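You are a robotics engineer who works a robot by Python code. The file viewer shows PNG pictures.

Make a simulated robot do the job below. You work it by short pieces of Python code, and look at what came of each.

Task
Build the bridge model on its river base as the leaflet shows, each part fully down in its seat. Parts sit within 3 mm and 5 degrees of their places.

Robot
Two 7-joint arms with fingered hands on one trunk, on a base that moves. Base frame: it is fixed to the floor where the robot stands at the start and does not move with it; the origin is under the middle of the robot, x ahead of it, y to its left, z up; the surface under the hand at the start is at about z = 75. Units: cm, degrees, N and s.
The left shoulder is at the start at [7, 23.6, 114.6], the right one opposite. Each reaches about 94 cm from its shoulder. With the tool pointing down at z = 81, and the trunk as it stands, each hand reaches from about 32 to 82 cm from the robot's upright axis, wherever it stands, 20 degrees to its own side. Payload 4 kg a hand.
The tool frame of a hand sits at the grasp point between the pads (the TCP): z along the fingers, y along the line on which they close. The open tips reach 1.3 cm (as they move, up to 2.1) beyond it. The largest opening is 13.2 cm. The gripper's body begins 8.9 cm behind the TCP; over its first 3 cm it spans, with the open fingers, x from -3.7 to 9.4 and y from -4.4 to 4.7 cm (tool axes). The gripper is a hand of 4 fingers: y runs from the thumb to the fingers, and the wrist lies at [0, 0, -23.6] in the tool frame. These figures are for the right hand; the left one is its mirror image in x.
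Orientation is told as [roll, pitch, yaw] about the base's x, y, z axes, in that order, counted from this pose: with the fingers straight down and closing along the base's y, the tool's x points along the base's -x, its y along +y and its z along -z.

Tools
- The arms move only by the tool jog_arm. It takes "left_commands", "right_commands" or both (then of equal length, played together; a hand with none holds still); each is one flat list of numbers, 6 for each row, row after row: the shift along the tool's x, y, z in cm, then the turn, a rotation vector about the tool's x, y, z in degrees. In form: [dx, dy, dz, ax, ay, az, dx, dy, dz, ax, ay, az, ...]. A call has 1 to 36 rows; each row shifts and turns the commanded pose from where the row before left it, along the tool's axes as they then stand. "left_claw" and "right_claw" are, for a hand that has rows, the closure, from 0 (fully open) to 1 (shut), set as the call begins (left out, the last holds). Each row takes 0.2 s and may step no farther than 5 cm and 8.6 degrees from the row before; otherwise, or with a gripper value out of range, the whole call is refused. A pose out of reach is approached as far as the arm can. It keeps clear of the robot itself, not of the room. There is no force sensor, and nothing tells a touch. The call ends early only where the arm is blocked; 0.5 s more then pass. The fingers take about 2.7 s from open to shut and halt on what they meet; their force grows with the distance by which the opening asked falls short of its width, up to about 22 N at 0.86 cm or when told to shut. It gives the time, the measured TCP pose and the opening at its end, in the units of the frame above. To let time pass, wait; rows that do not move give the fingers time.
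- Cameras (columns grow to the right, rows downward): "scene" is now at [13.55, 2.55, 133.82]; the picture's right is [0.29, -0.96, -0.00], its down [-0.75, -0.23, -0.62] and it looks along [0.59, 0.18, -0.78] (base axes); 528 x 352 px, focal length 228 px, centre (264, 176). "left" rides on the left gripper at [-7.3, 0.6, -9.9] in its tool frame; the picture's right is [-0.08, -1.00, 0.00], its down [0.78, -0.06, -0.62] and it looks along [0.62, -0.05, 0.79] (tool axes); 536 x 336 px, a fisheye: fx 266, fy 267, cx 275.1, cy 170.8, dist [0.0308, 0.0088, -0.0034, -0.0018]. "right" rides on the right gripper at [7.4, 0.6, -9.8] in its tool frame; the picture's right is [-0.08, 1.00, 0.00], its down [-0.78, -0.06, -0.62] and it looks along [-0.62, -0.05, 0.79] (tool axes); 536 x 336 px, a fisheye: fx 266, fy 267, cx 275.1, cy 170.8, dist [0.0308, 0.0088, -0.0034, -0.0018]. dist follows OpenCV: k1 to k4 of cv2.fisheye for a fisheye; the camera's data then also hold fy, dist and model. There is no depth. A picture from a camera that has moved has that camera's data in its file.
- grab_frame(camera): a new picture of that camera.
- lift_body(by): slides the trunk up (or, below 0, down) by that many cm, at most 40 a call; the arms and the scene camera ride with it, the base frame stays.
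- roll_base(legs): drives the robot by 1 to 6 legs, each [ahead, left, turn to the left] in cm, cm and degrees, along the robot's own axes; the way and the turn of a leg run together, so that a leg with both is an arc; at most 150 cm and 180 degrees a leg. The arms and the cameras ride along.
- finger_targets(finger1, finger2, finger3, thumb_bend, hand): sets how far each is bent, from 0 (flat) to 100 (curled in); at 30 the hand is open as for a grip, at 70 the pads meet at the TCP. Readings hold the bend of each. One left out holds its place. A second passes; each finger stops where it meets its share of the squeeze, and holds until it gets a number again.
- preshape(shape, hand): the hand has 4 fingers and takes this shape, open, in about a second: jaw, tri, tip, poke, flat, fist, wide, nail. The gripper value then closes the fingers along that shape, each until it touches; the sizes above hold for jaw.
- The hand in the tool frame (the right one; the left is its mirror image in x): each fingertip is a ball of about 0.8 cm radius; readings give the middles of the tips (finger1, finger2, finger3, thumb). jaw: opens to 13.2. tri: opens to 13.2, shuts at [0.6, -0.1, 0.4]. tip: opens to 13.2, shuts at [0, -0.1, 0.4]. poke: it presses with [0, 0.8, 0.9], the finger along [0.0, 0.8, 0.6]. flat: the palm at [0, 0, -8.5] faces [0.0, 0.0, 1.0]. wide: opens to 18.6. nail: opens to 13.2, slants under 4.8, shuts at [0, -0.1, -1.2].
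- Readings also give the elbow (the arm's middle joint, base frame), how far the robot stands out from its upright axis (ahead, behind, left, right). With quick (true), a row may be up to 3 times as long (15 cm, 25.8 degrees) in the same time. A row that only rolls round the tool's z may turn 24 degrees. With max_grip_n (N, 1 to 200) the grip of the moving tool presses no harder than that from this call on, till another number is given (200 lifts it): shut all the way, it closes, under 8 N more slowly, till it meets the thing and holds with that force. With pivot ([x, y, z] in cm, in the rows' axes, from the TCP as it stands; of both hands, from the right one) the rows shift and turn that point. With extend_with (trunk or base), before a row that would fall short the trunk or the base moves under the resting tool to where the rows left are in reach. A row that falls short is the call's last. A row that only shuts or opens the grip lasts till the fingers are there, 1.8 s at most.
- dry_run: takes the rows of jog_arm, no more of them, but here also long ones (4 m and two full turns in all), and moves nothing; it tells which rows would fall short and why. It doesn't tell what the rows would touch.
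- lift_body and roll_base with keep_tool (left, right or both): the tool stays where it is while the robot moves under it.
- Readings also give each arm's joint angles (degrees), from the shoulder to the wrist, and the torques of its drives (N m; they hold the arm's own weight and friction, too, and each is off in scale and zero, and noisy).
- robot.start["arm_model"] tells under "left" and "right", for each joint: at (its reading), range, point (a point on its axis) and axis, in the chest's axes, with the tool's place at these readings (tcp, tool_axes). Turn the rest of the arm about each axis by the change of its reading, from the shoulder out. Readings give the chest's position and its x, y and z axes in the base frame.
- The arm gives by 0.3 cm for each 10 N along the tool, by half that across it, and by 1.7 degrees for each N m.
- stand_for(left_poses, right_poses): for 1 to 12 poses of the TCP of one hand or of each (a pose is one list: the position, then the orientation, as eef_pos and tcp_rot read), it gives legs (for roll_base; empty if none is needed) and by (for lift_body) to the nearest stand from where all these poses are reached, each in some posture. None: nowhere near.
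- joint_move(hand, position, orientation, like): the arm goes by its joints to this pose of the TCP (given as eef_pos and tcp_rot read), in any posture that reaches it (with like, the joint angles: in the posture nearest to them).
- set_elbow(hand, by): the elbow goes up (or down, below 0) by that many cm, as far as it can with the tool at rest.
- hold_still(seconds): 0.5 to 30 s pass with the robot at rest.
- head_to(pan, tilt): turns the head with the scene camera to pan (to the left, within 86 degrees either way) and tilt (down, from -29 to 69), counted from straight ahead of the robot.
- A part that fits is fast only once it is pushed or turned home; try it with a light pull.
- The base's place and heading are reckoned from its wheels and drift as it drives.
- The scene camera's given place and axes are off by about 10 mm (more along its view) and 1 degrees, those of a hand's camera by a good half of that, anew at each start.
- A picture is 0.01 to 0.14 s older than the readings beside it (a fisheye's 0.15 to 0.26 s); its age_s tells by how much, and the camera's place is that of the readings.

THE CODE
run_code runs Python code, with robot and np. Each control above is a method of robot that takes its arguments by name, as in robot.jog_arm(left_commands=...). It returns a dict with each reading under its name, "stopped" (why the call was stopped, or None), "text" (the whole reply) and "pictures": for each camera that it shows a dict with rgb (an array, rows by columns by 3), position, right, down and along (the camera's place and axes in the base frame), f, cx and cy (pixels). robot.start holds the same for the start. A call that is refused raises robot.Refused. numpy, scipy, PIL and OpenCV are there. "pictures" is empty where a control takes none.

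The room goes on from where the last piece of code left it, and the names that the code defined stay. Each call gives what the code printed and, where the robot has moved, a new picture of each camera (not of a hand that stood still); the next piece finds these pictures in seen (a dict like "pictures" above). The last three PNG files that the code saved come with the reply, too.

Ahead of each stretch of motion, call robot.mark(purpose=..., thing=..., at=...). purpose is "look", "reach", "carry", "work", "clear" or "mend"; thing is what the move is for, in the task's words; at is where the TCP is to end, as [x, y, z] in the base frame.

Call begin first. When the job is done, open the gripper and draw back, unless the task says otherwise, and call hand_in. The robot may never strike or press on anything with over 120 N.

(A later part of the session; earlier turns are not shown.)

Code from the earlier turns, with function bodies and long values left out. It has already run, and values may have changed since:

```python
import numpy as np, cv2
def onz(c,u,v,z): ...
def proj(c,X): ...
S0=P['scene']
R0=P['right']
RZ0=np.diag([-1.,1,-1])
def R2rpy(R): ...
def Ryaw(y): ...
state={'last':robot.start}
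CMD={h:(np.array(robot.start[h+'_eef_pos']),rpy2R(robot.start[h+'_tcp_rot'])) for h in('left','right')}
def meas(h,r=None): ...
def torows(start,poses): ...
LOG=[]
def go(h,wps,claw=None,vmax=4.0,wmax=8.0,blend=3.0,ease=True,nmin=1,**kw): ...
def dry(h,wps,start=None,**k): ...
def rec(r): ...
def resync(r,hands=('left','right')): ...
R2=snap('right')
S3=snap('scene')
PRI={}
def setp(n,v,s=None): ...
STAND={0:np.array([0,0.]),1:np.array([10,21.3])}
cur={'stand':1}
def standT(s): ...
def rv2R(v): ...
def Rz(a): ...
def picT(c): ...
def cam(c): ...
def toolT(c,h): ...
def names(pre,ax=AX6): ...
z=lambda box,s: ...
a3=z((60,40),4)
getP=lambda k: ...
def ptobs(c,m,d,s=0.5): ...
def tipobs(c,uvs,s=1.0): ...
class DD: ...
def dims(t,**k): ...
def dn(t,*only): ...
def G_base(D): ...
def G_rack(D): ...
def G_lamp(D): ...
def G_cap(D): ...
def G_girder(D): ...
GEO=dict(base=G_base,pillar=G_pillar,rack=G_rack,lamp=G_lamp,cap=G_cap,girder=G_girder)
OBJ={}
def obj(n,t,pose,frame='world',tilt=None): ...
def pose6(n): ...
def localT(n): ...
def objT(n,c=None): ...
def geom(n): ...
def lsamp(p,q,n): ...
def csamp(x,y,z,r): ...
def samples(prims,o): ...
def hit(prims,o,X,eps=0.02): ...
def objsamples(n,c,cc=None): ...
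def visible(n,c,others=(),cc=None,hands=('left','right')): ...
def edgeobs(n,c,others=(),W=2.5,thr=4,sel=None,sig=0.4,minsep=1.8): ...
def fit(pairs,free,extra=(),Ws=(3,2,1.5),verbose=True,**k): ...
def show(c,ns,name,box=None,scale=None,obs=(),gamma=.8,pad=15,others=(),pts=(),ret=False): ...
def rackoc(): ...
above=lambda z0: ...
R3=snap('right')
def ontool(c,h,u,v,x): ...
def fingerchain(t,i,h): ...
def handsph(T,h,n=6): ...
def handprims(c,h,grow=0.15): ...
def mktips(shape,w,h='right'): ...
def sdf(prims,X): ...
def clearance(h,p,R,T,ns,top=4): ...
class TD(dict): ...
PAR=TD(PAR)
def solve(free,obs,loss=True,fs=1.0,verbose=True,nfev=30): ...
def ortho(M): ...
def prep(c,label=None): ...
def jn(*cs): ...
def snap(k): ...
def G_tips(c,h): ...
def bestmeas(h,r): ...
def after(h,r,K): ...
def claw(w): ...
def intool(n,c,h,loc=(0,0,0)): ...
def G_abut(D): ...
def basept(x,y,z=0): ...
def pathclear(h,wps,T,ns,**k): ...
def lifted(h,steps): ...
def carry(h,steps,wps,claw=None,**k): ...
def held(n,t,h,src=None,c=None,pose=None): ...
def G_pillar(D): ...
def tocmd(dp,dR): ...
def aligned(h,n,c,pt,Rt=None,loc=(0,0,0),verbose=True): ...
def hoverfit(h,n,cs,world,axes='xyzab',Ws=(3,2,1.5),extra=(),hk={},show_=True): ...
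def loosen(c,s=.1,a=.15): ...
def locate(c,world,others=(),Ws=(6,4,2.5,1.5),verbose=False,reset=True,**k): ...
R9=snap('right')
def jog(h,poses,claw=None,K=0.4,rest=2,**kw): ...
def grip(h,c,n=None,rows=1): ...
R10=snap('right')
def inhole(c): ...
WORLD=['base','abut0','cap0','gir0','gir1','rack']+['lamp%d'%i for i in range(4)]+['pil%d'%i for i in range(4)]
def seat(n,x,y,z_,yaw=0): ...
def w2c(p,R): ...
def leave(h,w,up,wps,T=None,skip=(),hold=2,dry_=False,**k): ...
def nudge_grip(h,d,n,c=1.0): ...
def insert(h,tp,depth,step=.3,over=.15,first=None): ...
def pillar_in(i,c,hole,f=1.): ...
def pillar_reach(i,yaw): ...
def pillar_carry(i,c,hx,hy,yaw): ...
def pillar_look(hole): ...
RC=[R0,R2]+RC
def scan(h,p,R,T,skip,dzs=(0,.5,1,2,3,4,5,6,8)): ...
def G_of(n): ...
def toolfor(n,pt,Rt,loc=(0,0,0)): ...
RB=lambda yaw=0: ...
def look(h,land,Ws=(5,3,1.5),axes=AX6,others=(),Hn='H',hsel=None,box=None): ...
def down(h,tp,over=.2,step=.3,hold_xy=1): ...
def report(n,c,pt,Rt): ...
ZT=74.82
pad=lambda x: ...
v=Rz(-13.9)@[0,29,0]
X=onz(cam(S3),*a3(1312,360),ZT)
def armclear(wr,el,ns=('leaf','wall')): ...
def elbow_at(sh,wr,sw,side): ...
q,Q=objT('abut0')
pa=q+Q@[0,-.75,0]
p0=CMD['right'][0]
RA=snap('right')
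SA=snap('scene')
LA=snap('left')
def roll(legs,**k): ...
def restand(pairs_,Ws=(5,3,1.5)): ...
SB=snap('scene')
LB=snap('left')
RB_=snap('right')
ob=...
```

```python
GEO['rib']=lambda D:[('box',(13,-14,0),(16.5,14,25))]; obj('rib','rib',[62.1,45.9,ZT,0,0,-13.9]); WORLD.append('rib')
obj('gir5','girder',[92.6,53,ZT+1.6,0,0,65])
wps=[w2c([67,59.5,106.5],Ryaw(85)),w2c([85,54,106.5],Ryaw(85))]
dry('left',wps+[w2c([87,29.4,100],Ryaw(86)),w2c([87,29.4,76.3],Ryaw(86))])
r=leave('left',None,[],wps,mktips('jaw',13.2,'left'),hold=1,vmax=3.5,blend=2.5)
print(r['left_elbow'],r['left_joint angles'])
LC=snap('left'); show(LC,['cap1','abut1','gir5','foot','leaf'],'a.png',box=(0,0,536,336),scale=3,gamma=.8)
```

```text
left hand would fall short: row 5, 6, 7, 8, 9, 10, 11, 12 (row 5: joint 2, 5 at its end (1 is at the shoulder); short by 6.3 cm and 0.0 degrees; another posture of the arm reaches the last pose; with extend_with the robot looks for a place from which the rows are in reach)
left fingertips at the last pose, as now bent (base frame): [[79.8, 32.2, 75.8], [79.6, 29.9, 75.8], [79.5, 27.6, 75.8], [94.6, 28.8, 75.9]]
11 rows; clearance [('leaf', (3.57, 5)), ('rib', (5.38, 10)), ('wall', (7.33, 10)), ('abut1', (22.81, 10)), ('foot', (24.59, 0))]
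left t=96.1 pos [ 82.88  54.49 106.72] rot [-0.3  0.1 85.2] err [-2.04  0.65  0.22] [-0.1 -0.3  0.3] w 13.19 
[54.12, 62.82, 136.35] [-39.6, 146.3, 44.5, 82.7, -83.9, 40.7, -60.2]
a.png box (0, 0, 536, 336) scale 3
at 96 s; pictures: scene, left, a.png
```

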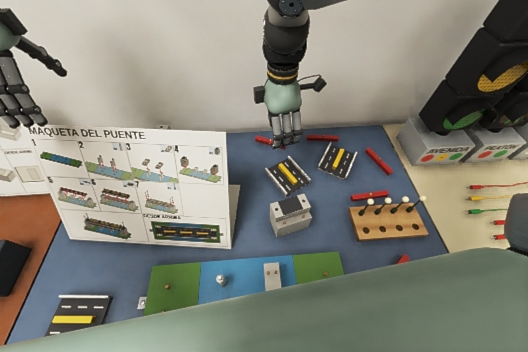

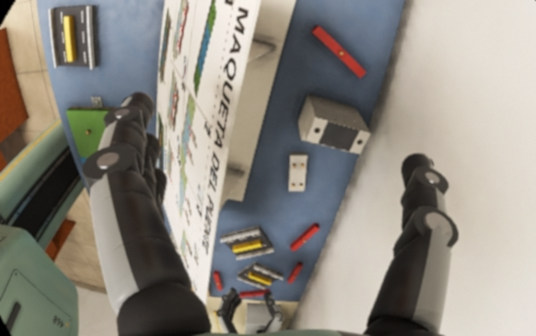

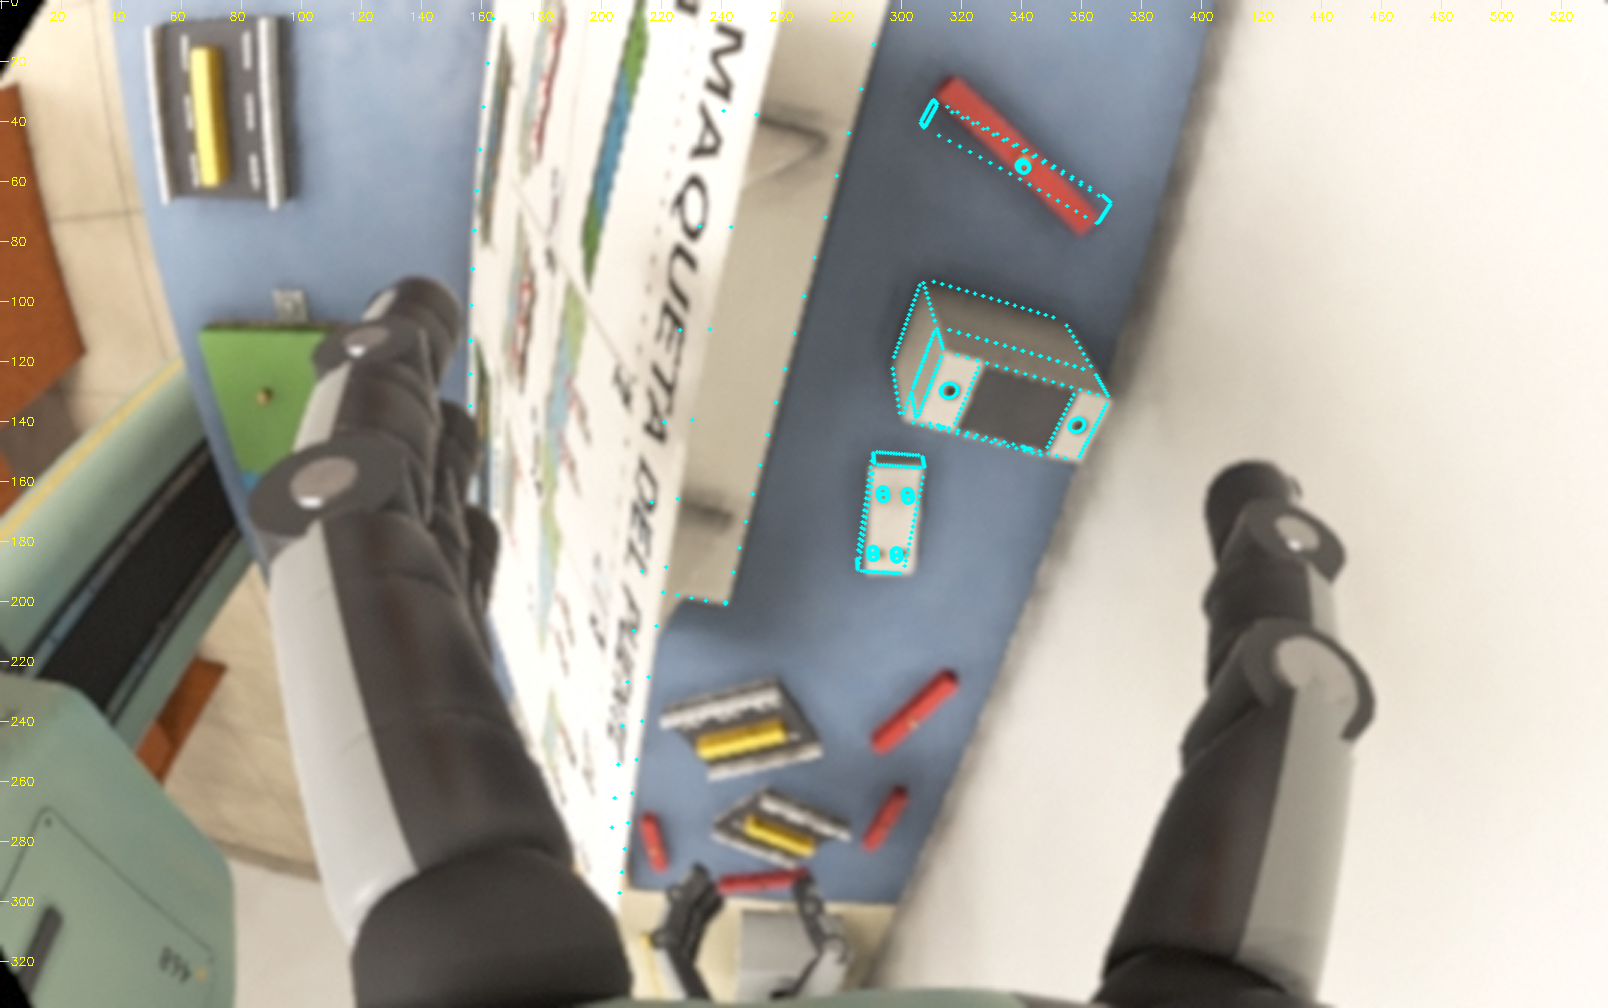

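```python
CMD['left']=bestmeas('left',state['last'])
PAR['gir5.c']=55; PAR['gir5.y']=53.4; PAR['cap1.c']=88.5
locate(LC,['base','abut1','foot'],WORLD,Ws=(3,2,1.5))
ob=fit([(n,x,WORLD,dict(sel=above(75.3))) for n,x in(('gir5',LC),('cap1',LC),('abut1',LC),('abut1',R2),('abut1',R0),('cap1',RA),('cap1',RB_),('abut1',RB_),('abut1',RA),('base',LC),('abut0',RB_),('base',RB_))],names('gir5','xyc')+names('cap1','xyc')+names('abut1','xyc')+jn(LC,RB_),Ws=(4,3,2,1.5))
show(LC,['cap1','abut1','gir5'],'a.png',obs=ob)
q,Q=objT('cap1'); Rg=Q@RZ0; pg=q+Q@[0,.12,.15]
wr=pg+[0,0,23.6]; sh=np.array([33.2,-1.9,114.5])
for sw in(20,35,50,65): e=elbow_at(sh,wr,sw,-1); print(sw,np.round(e,1),armclear(wr,e))
dry('right',[w2c(pg+[-1.5,-8,13],Ryaw(92)),w2c(pg+[0,0,5],Rg),w2c(pg,Rg)])
print(scan('right',pg,Rg,mktips('jaw',4.6),['cap1']), state['last']['right_elbow'],state['last']['right_joint angles'])
```

```text
locate left [-0.02 -0.05 -0.03  0.22  0.09 -0.09] rms 1.13 [34, 154, 17]
rms 0.89 n 907
   gir5 x=92.50(0.02) y=53.38(0.03) c=50.58(0.19)
   cap1 x=87.11(0.01) y=29.35(0.01) c=90.95(0.17)
   abut1 x=91.67(0.01) y=41.91(0.01) c=164.83(0.13)
a.png box (273, 9, 384, 205) scale 5
20 [ 65.1  11.8 118.1] {'leaf': 3.9, 'wall': 5.8}
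35 [ 66.2   9.3 116.7] {'leaf': 4.0, 'wall': 5.8}
50 [ 66.9   7.  114.6] {'leaf': 3.8, 'wall': 5.8}
65 [ 67.3   5.2 112. ] {'leaf': 3.5, 'wall': 5.8}
every row is in reach
right fingertips at the last pose, as now bent (base frame): [[83.6, 26.8, 75.8], [83.6, 29.1, 75.8], [83.6, 31.4, 75.8], [90.5, 29.1, 75.9]]
[('foot', 4.02), ('wall', 4.6), ('rib', 5.09), ('abut1', 7.77)] [60.68, -13.19, 132.97] [126.8, 23.3, -123.4, 105.4, -64.0, 27.5, -19.5]
at 96 s; pictures: scene, a.png
```

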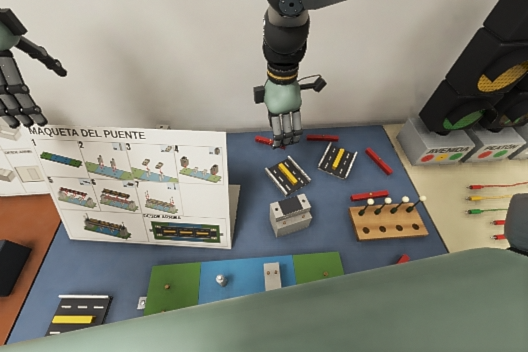

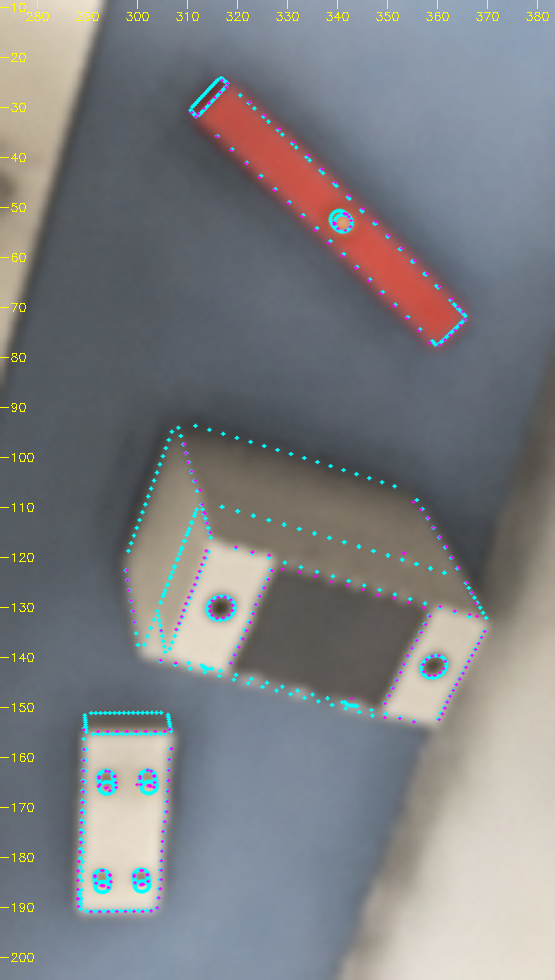

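```python
def armcheck(h,ns=('leaf','wall')):
    s=state['last']; Rs,ts=standT(cur['stand']); p,R=meas(h); wr=Rs@(p+R@[0,0,-23.6])+ts; el=Rs@np.array(s[h+'_elbow'])+ts
    print('elbow',np.round(el,1),'wrist',np.round(wr,1),armclear(wr,el,ns),s[h+'_joint angles'])
robot.mark(purpose='reach',thing='pier cap 2',at=list(np.round(pg,1)))
r=leave('right',4.6,[],[w2c(pg+[-1.5,-10,13],Ryaw(93)),w2c(pg+[0,0,4],Rg)],mktips('jaw',4.6),hold=1,vmax=3,blend=3)
armcheck('right')
c=snap('right'); ob=locate(c,['cap1','abut1','foot'],WORLD,sel=above(75.2)); print(intool('cap1',c,'right'))
show(c,['cap1','abut1'],'a.png',obs=ob,gamma=.7,others=WORLD)
```

```text
12 rows; clearance [('cap1', (2.8, 11)), ('wall', (4.6, 11)), ('rib', (5.09, 11)), ('foot', (6.42, 11)), ('leaf', (7.18, 3))]
right t=99.3 pos [87.   29.11 80.34] rot [-0.2  0.  90.8] err [ 0.14 -0.07 -0.03] [ 0.  -0.2 -0. ] w 4.57 
elbow [ 65.6   9.9 119.8] wrist [ 87.   29.3 103.9] {'leaf': 6.5, 'wall': 5.8} [102.8, -15.7, -128.9, 52.7, -61.2, 34.4, -17.7]
locate right [ 0.12 -0.11 -0.08  0.22  0.37  0.13] rms 1.03 [201, 97, 13]
(array([ 0.09,  0.04, -4.04]), array([-0.2,  0.2, -0.1]))
a.png box (165, 19, 317, 336) scale 3
at 99 s; pictures: scene, right, a.png
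```

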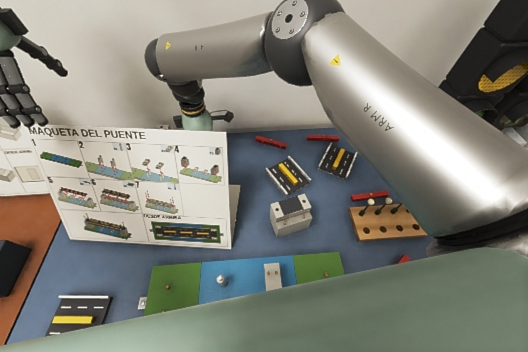

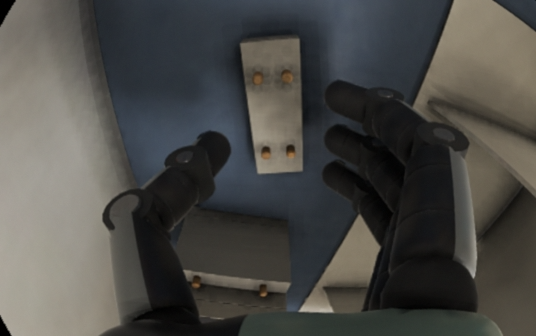

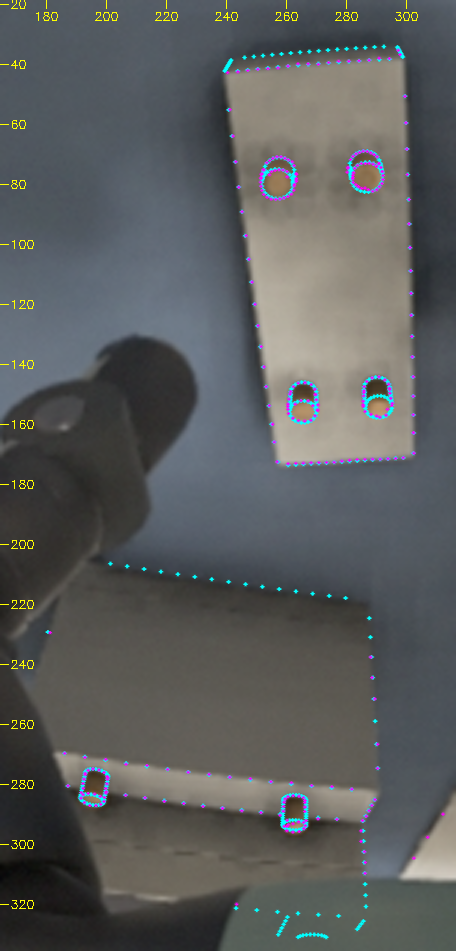

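```python
def to_grasp(h,n,c,want,yaw=0):
    q,Q=objT(n,c); p,R=toolT(c,h); Rl=Q@Rz(-yaw); pn=q-Rl@np.array(want,float)
    dp,dR=tocmd(pn-p,Rl@RZ0@R.T); return CMD[h][0]+dp,dR@CMD[h][1]
def close(h,n,rows=3):
    r=jog(h,[CMD[h]]*rows,1.0,K=0,rest=0,max_grip_n=n); print('   tips',r[h+'_fingertips']); return r
tp=to_grasp('right','cap1',c,(0,-.12,-.05))
r=go('right',[tp],vmax=1.3,K=0,rest=0); armcheck('right')
r=close('right',12)
c=snap('right'); ob=locate(c,['abut1','foot'],WORLD,sel=above(75.2),Ws=(3,2))
held('H','cap','right',pose=[0,-.1,-.05,0,0,0]); ob=fit([('H',c)],names('H'),Ws=(5,3,1.5))
show(c,['H'],'a.png',box=(170,20,400,240),gamma=.7,obs=ob)
```

```text
right t=100.7 pos [86.9  29.11 76.44] rot [ 0.1  0.  90.3] err [ 0.16 -0.14  0.07] [ 0.2  0.4 -0.4] w 4.6 
elbow [ 65.6  10.2 116.6] wrist [ 87.1  29.3 100. ] {'leaf': 3.8, 'wall': 5.7} [96.7, -16.5, -127.8, 48.2, -62.3, 30.3, -20.3]
right t=101.8 pos [86.89 29.2  76.5 ] rot [-0.2  0.1 90.4] err [ 0.15 -0.05  0.13] [ 0.1  0.1 -0.3] w 2.68 
   tips [[2.27, 2.07, 0.66], [-0.07, 2.18, 0.57], [-2.29, 2.23, 0.61], [0.04, -2.51, 0.44]]
locate right [0.01 0.02 0.09 0.13 0.   0.05] rms 0.20 [1, 7]
rms 0.85 n 225
   H x=0.09(0.00) y=0.00(0.00) z=-0.28(0.01) a=0.17(0.21) b=-0.35(0.09) c=0.80(0.05)
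a.png box (170, 20, 400, 240) scale 4
at 102 s; pictures: scene, right, a.png
```

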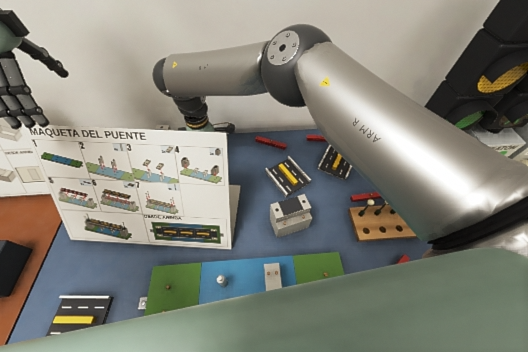

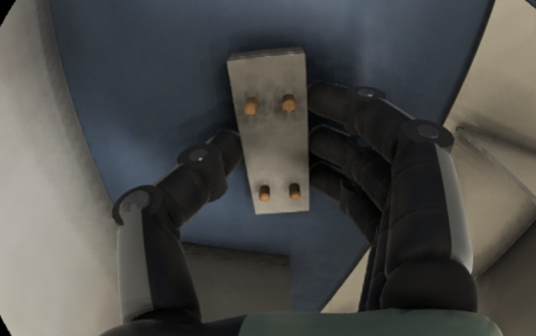

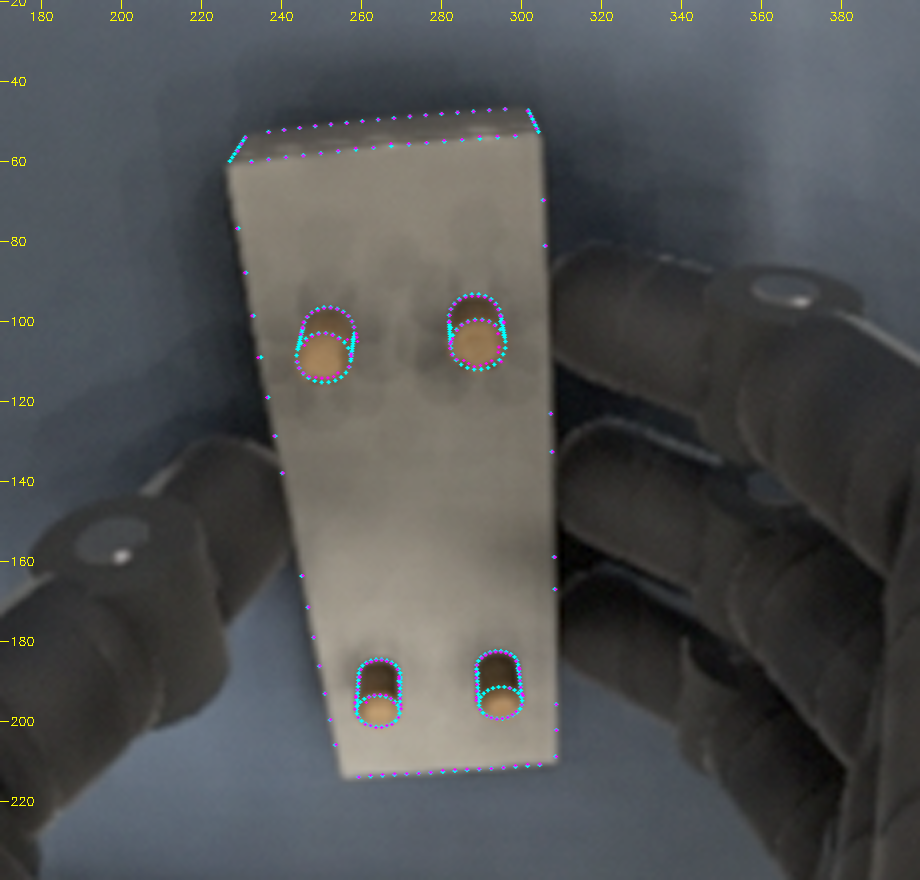

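```python
def jog2(pl,pr,cl=None,cr=None,K=.4,rest=2,**kw):
    n=max(len(pl),len(pr))+rest; pl=list(pl)+[pl[-1]]*(n-len(pl)); pr=list(pr)+[pr[-1]]*(n-len(pr))
    while pl:
        k=len(pl) if len(pl)<=36 else 28
        a=dict(left_commands=torows(CMD['left'],pl[:k]),right_commands=torows(CMD['right'],pr[:k]))
        if cl is not None: a['left_claw']=claw(cl)
        if cr is not None: a['right_claw']=claw(cr)
        r=robot.jog_arm(**a,**kw); rec(r); CMD['left']=pl[k-1]; CMD['right']=pr[k-1]; pl=pl[k:];pr=pr[k:]
        for h in CMD: after(h,r,K if not pl else 0)
        if r['stopped']: raise RuntimeError('stopped')
    return r
def reach_ok(h,ps):
    ps=ps[::2]+[ps[-1]] if len(ps)>30 else ps
    r=robot.dry_run(**{h+'_commands':torows(CMD[h],ps)}); ok='every row is in reach' in r['text']
    if not ok: print(r['text'])
    return ok
p0,R0_=CMD['right']; WORLD.remove('cap1')
pr=leave('right',None,[.6,1.],[(p0+[0,-1,5],R0_),w2c([84,14,91],Ryaw(85)),w2c([69,9,92],Ryaw(45))],mktips('jaw',3),hold=0,vmax=3,blend=3,dry_=True)
pl=leave('left',None,[],[w2c([68,59,107],Ryaw(85)),w2c([60,62,106],Ryaw(85))],mktips('jaw',13.2,'left'),hold=1,vmax=3,blend=2,dry_=True)
assert reach_ok('right',pr) and reach_ok('left',pl)
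robot.mark(purpose='carry',thing='pier cap 2',at=list(np.round(basept(0,5.5,6.6),1)))
r=jog2(pl,pr,rest=0)
r=roll([[-16,0,0]])
SA=snap('scene');LA=snap('left');c=snap('right')
ob=restand([(n,x,WORLD+['H'],dict(sel=above(75.3))) for n,x in(('base',SA),('base',LA),('capR',LA),('rack',SA),('gir0',SA),('base',c),('abut0',c))])
ob=fit([('H',c)],names('H'),Ws=(5,3,1.5))
for n in('pil2','pil3'):
    for a in 'ab': PRI[n+'.'+a]=(0,.7)
    PRI[n+'.z']=(PAR['base.z']+5.02,.03)
    ob+=fit([(n,x,WORLD+['H'],dict(sel=above(77))) for x in(SA,LA,c)],names(n,'xyzab'),Ws=(3,2,1.5))
    p,R=objT('base'); q,Q=objT(n); print(n,np.round(R.T@(q+Q@[0,0,.8]-p),2))
show(LA,['pil2','pil3'],'a.png',obs=ob);show(SA,['pil2','pil3'],'b.png',obs=ob)
```

```text
16 rows; clearance [('wall', (4.8, 2)), ('rib', (5.05, 1)), ('foot', (5.07, 1)), ('leaf', (6.1, 12)), ('abut0', (6.98, 15))]
11 rows; clearance [('leaf', (4.09, 4)), ('rib', (5.8, 0)), ('wall', (9.42, 0)), ('abut1', (23.1, 0)), ('gir5', (28.57, 0))]
left t=105.6 pos [ 59.87  62.   105.69] rot [ 0.1  0.1 84.7] err [-0.06  0.11 -0.31] [-0.1  0.1 -0.2] w 13.19 
right t=105.6 pos [68.86  8.83 92.06] rot [ 0.2  0.2 44.6] err [ 0.03 -0.04  0.06] [ 0.   0.3 -0.3] w 2.72 
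None [10.14, 21.56, -0.0] [10.32, 21.53, 114.54]
left [ 43.98  61.85 105.62] [ 0.1  0.1 84.7]
right [52.96  8.92 92.14] [-0.1  0.1 44.8]
rms 0.66 n 668
   st3 x=0.02(0.04) y=0.05(0.05) c=0.01(0.05)
rms 0.76 n 234
   H x=0.09(0.00) y=0.03(0.00) z=-0.25(0.01) a=-1.36(0.20) b=-0.57(0.09) c=0.64(0.04)
rms 0.76 n 48
   pil2 x=49.01(0.02) y=27.72(0.03) z=81.66(0.03) a=-0.06(0.54) b=0.51(0.46)
pil2 [2.52 5.54 5.83]
rms 0.84 n 96
   pil3 x=44.03(0.01) y=28.19(0.02) z=81.66(0.02) a=0.38(0.46) b=0.63(0.30)
pil3 [-2.49  5.46  5.83]
a.png box (258, 187, 321, 247) scale 10
b.png box (195, 192, 236, 256) scale 10
at 108 s; pictures: scene, right, left, a.png, b.png
```

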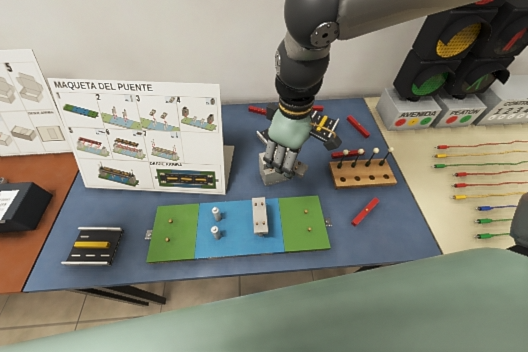

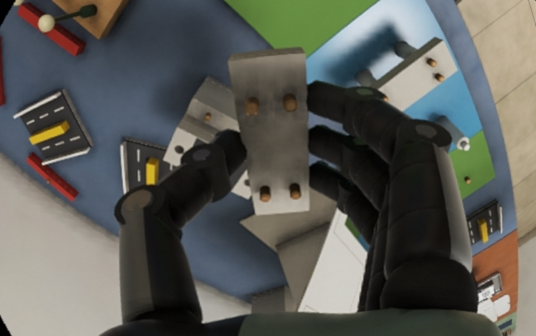

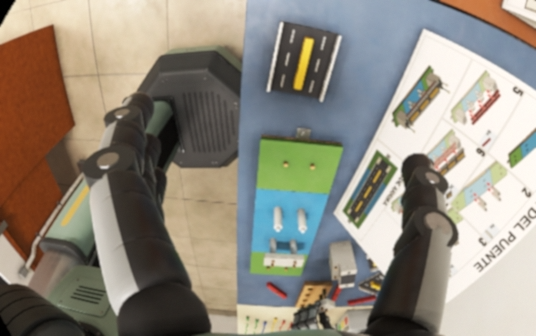

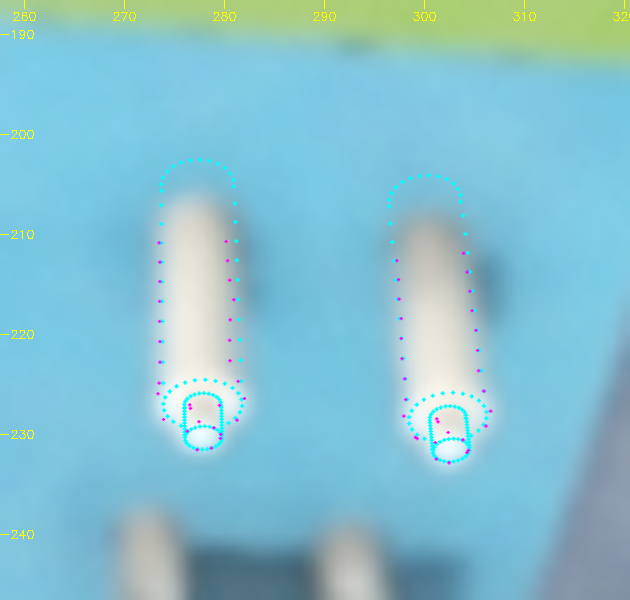

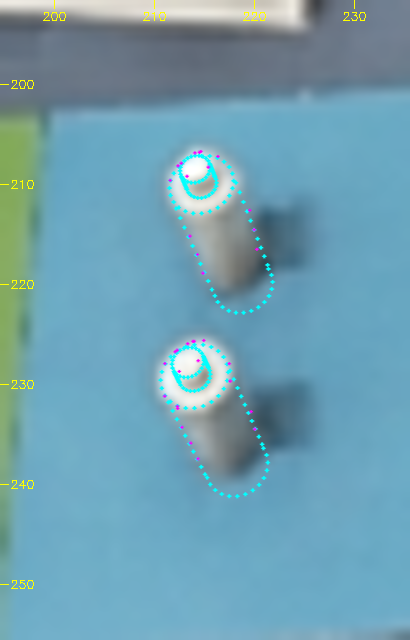

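```python
def hover(h,pt,Rt,up,via,T,skip=(),lift=(),hold=0,vmax=3,blend=2,pre=1.5):
    tp=w2c(*toolfor('H',np.array(pt)+[0,0,up],Rt))
    ps=leave(h,None,list(lift),list(via)+[(tp[0]+[0,0,pre],tp[1]),tp],T,skip=skip,hold=hold if len(lift) else max(hold,1),vmax=vmax,blend=blend,dry_=True)
    assert reach_ok(h,ps)
    return leave(h,None,list(lift),list(via)+[(tp[0]+[0,0,pre],tp[1]),tp],T,skip=skip,hold=hold if len(lift) else max(hold,1),vmax=vmax,blend=blend)
sp=basept(0,5.5,6.4)
r=hover('right',sp,RB(),1.35,[w2c(sp+[1.5,-5,6.5],Ryaw(0))],mktips('jaw',3))
c=look('right',['base','abut0','capR'])
tp=aligned('right','H',c,sp,RB())
```

```text
11 rows; clearance [('pil2', (1.66, 10)), ('pil3', (1.77, 10)), ('capR', (4.86, 6)), ('pil0', (6.26, 6)), ('base', (6.65, 10))]
11 rows; clearance [('pil2', (1.66, 10)), ('pil3', (1.77, 10)), ('capR', (4.86, 6)), ('pil0', (6.26, 6)), ('base', (6.65, 10))]
right t=110.3 pos [46.43 27.84 84.58] rot [ 1.5  0.6 -6.8] err [ 0.02 -0.03 -0.05] [0.1 0.  0. ] w 2.69 
locate right [-0.2   0.08  0.01 -0.01 -0.24 -0.12] rms 1.02 [162, 9, 182]
rms 0.92 n 230
   H x=0.09(0.00) y=0.00(0.00) z=-0.24(0.01) a=-1.64(0.22) b=-0.37(0.09) c=0.53(0.05)
a.png box (0, 0, 536, 336) scale 3
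part off target by [-0.1  -0.01  1.31] turn needed [ 0.2 -0.   0.2]
at 110 s; pictures: scene, right, a.png
```

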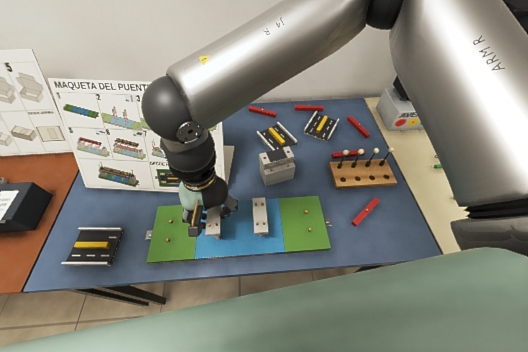

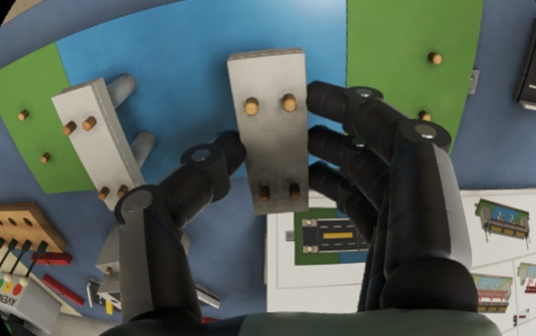

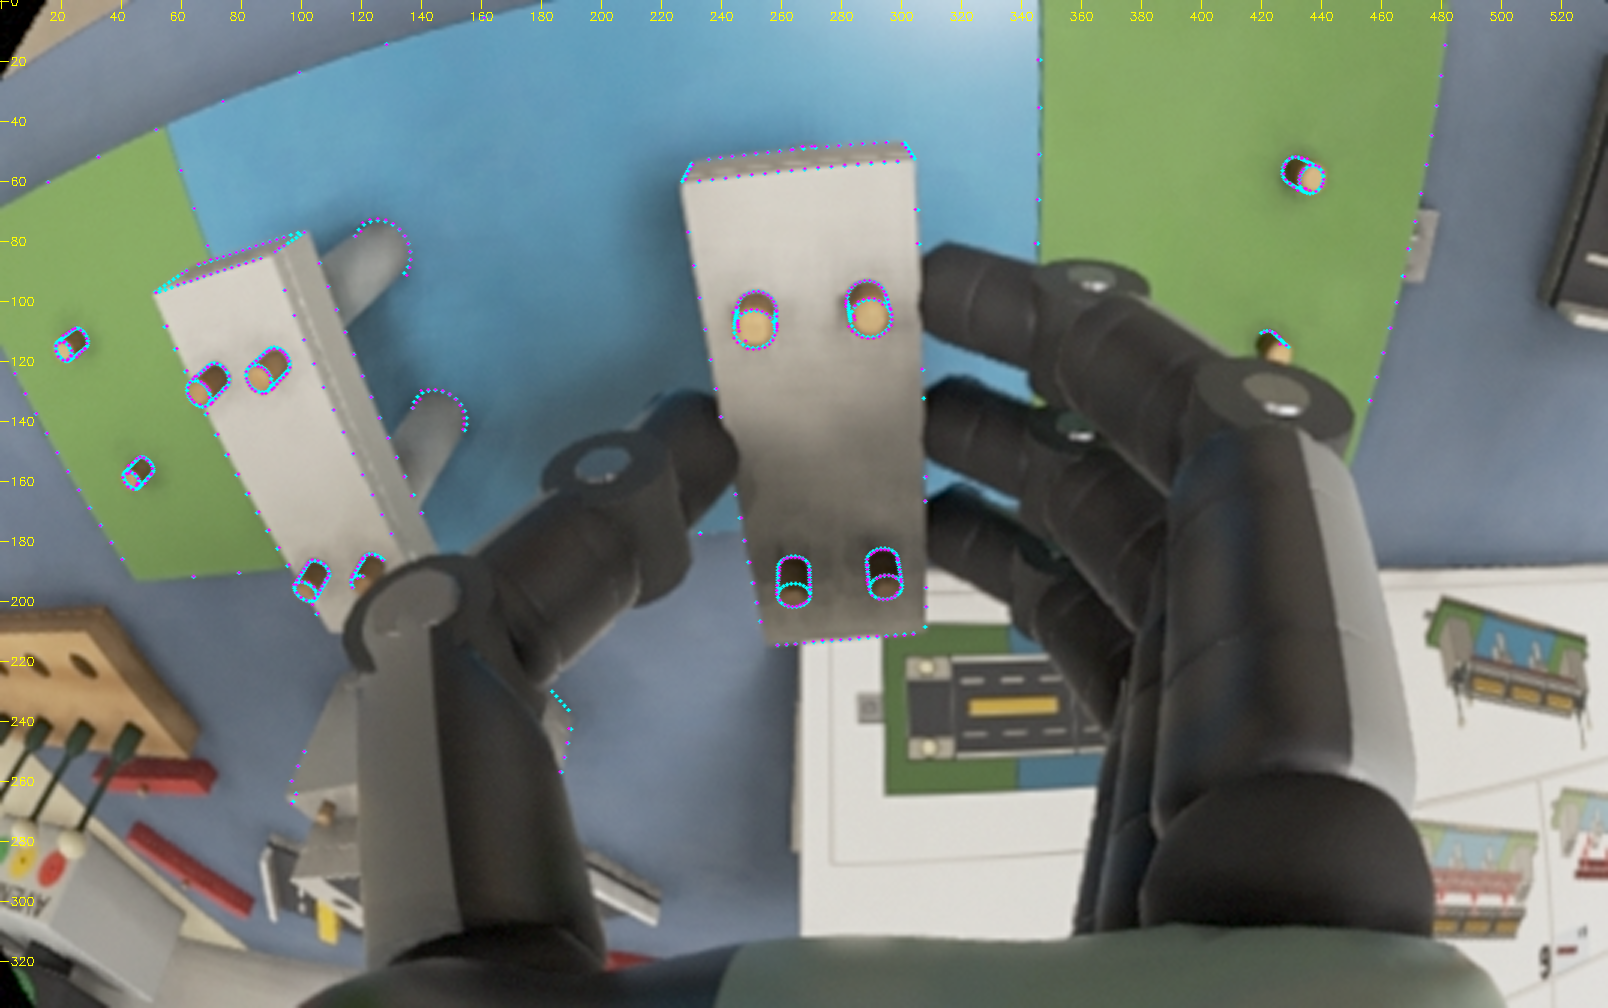

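```python
robot.mark(purpose='work',thing='pier cap 2',at=list(np.round(tp[0],1)))
r=down('right',tp,over=.2)
c=look('right',['base','abut0','capR'])
report('H',c,sp,RB())
```

```text
right t=112.0 pos [46.59 27.84 83.31] rot [ 1.6  0.6 -6.8] err [ 0.08 -0.03  0.21] [ 0.   0.  -0.1] w 2.69 
locate right [-0.21  0.09 -0.02 -0.04 -0.33 -0.04] rms 1.02 [159, 17, 193]
rms 0.97 n 230
   H x=0.09(0.00) y=0.01(0.00) z=-0.23(0.01) a=-2.48(0.22) b=-0.80(0.09) c=0.55(0.05)
a.png box (0, 0, 536, 336) scale 3
OFF (base axes) [ 0.06 -0.04 -0.02] angles [-1.  -0.5 -0.1]
at 112 s; pictures: scene, right, a.png
```

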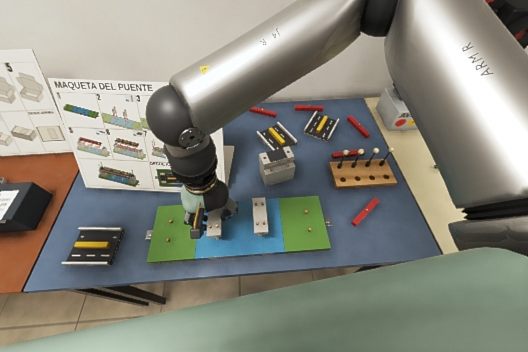

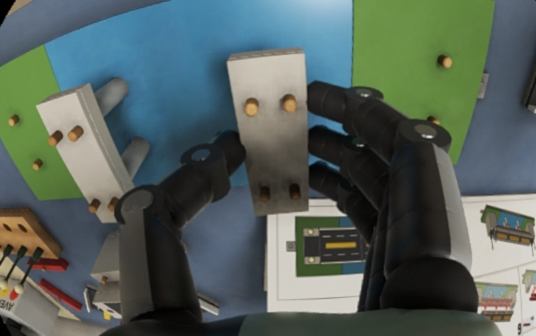

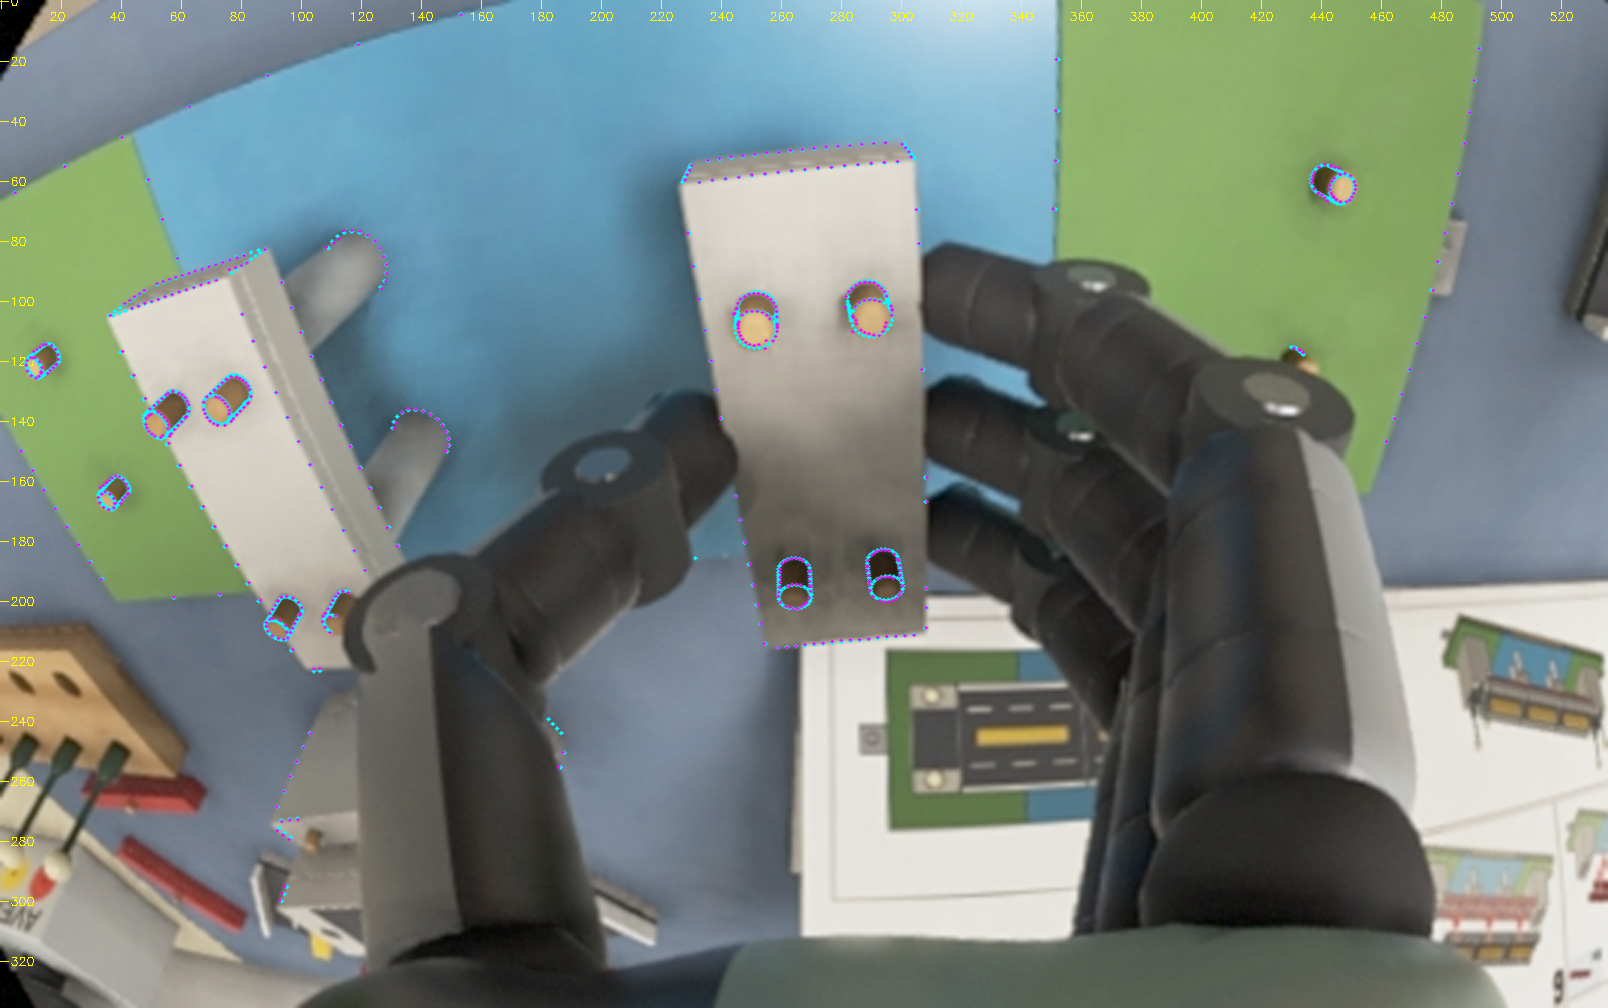

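```python
OBJ['capL']=('cap','world'); seat('capL',0,5.5,6.4); WORLD.append('capL')
q,Q=objT('abut0'); pa=q+Q@[0,-.74,-.45]; p0=CMD['right'][0]
robot.mark(purpose='reach',thing='abutment 1',at=list(np.round(pa,1)))
r=leave('right',5.2,[1.2,2.3],[(np.r_[p0[:2]+[1,-2],89.5],Ryaw(8)),w2c(pa+[-1,0,6],Ryaw(92)),w2c(pa+[0,0,2.3],Q@RZ0)],mktips('jaw',5.2),vmax=3,blend=1.5)
c=snap('right'); ob=locate(c,['abut0','base','foot'],WORLD,sel=above(75.2)); print(intool('abut0',c,'right'))
show(c,['abut0'],'a.png',obs=ob,gamma=.7,others=WORLD)
```

```text
20 rows; clearance [('abut0', (1.17, 19)), ('capL', (2.5, 3)), ('pil2', (3.89, 3)), ('pil3', (3.99, 3)), ('capR', (4.76, 11))]
right t=117.8 pos [61.7   9.36 85.91] rot [ 0.   0.2 98. ] err [-0.04  0.03  0.12] [-0.2 -0.  -0.2] w 5.11 
locate right [ 0.16 -0.07 -0.16  0.1   0.22  0.1 ] rms 1.46 [211, 117, 11]
(array([ 0.02,  0.81, -1.82]), array([-0.1, -0.1,  0. ]))
a.png box (209, 6, 348, 210) scale 4
at 118 s; pictures: scene, right, a.png
```

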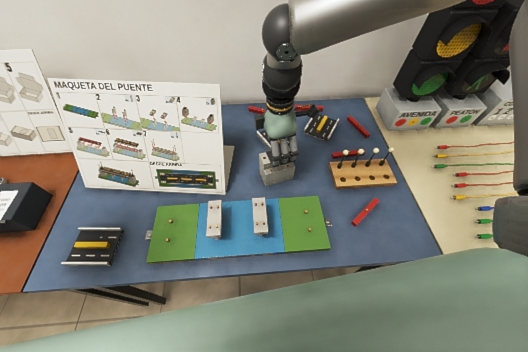

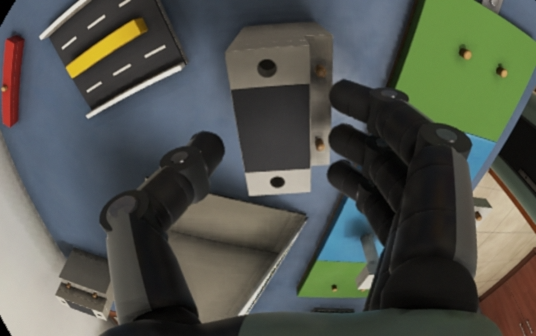

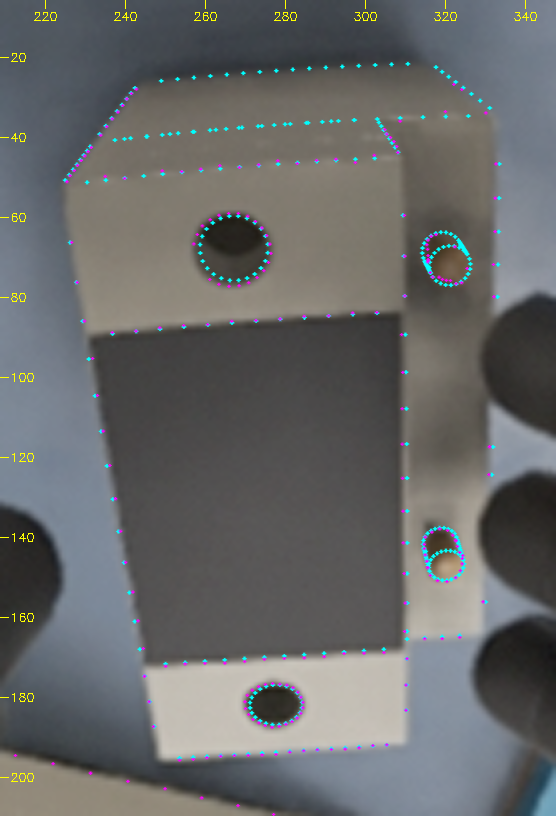

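```python
cs=[c,RA,RB_,R3,R9,R10]+[x for x in RC if x['t'] in(57.1,72.1)]
ob=fit([(n,x,WORLD,dict(sel=above(75.3))) for x in cs for n in('abut0','base')],names('abut0','xyzc')+dn('abut','W','L','d','e','py','ph','hx','hy','hr','rx')+jn(*cs),Ws=(2,1.5))
print(intool('abut0',c,'right'))
tp=to_grasp('right','abut0',c,(0,.73,.45))
r=go('right',[tp],vmax=1.,K=0,rest=0)
r=close('right',22,4)
c=snap('right'); ob=locate(c,['base','foot','abut1'],WORLD,sel=above(75.2),Ws=(3,2))
held('H','abut','right',pose=[0,.73,.45,0,0,0]); ob=fit([('H',c)],names('H'),Ws=(5,3,1.5))
show(c,['H'],'a.png',box=(170,10,400,240),gamma=.7,obs=ob)
```

```text
rms 0.84 n 2118
   abut0 x=60.99(0.01) y=9.32(0.01) z=83.96(0.01) c=98.21(0.03)
   D_abut W=8.98(0.01) L=5.57(0.01) d=2.73(0.01) e=1.70(0.01) py=1.97(0.00) ph=0.71(0.01) hx=3.49(0.00) hy=-0.92(0.00) hr=0.44(0.00) rx=2.59(0.00)
(array([ 0.02,  0.8 , -1.8 ]), array([-0. , -0.1,  0.1]))
right t=119.0 pos [61.68  9.23 83.62] rot [ 0.   0.2 97.9] err [ 0.03 -0.12  0.03] [-0.2  0.  -0.3] w 5.11 
right t=120.6 pos [61.69  9.23 83.68] rot [ 0.4  0.2 98.2] err [ 0.04 -0.12  0.09] [-0.3  0.4  0. ] w 3.7 
   tips [[2.3, 2.94, 0.58], [0.04, 2.4, 0.51], [-2.36, 2.8, 0.61], [-0.05, -2.74, 0.27]]
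locate right [ 0.07  0.02 -0.02  0.1  -0.05 -0.08] rms 1.18 [105, 9, 49]
rms 0.94 n 200
   H x=0.06(0.00) y=0.81(0.00) z=0.41(0.01) a=-1.37(0.08) b=-0.22(0.04) c=-0.13(0.05)
a.png box (170, 10, 400, 240) scale 4
at 121 s; pictures: scene, right, a.png
```

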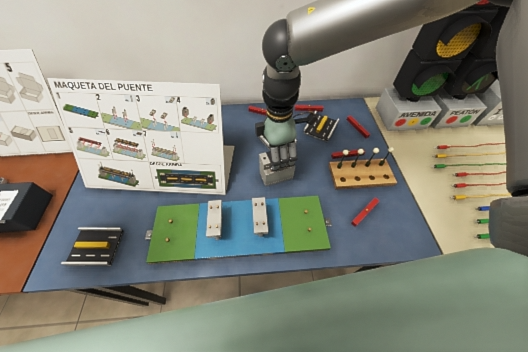

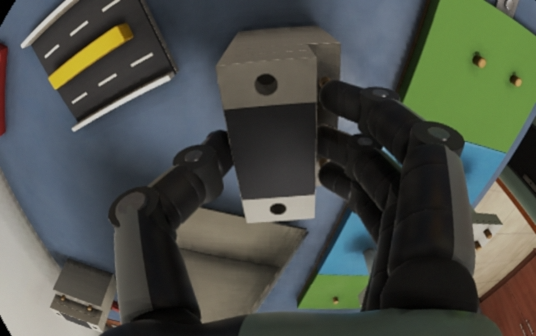

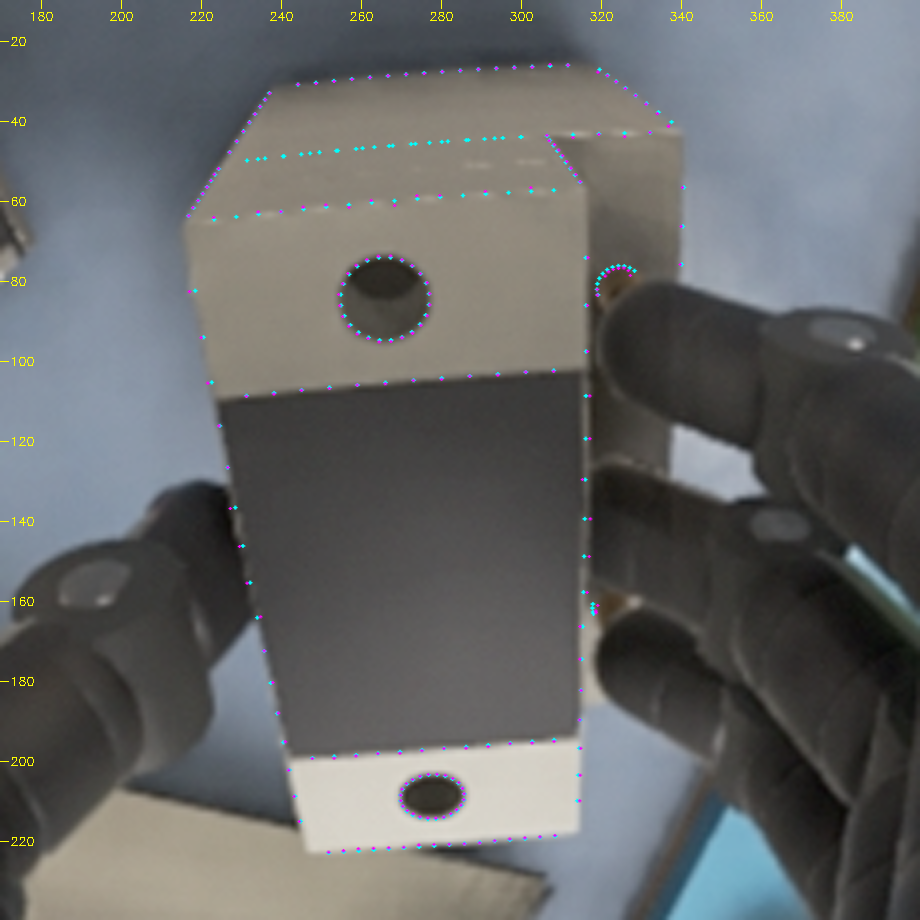

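```python
sa=basept(0,-17.7,9.12)
robot.mark(purpose='carry',thing='abutment 1',at=list(np.round(sa+[0,-.7,-.4],1)))
tq=state['last']['right_joint torques']
r=jog('right',lifted('right',[.4,.7,1.,1.,.7]),K=0); print(r['right_fingertips'],tq,r['right_joint torques'])
c=snap('right'); ob=fit([('H',c)],names('H'),Ws=(8,5,3,1.5))
show(c,['H'],'a.png',box=(170,0,400,240),gamma=.7,obs=ob)
```

```text
right t=122.1 pos [61.67  9.23 87.35] rot [ 0.   0.  98.2] err [ 0.02 -0.12 -0.04] [-0.  0.  0.] w 3.52 
[[2.26, 2.6, 0.43], [0.01, 2.62, 0.54], [-2.24, 2.59, 0.51], [0.03, -2.59, 0.31]] [20.79, -0.7, 7.11, -1.7, -0.26, -0.51, 0.14] [23.48, 0.26, 8.85, -1.74, -0.51, 0.21, 0.16]
rms 0.95 n 193
   H x=0.06(0.00) y=0.98(0.00) z=0.41(0.01) a=-2.43(0.08) b=-0.08(0.04) c=-0.09(0.05)
a.png box (170, 0, 400, 240) scale 4
at 122 s; pictures: scene, right, a.png
```

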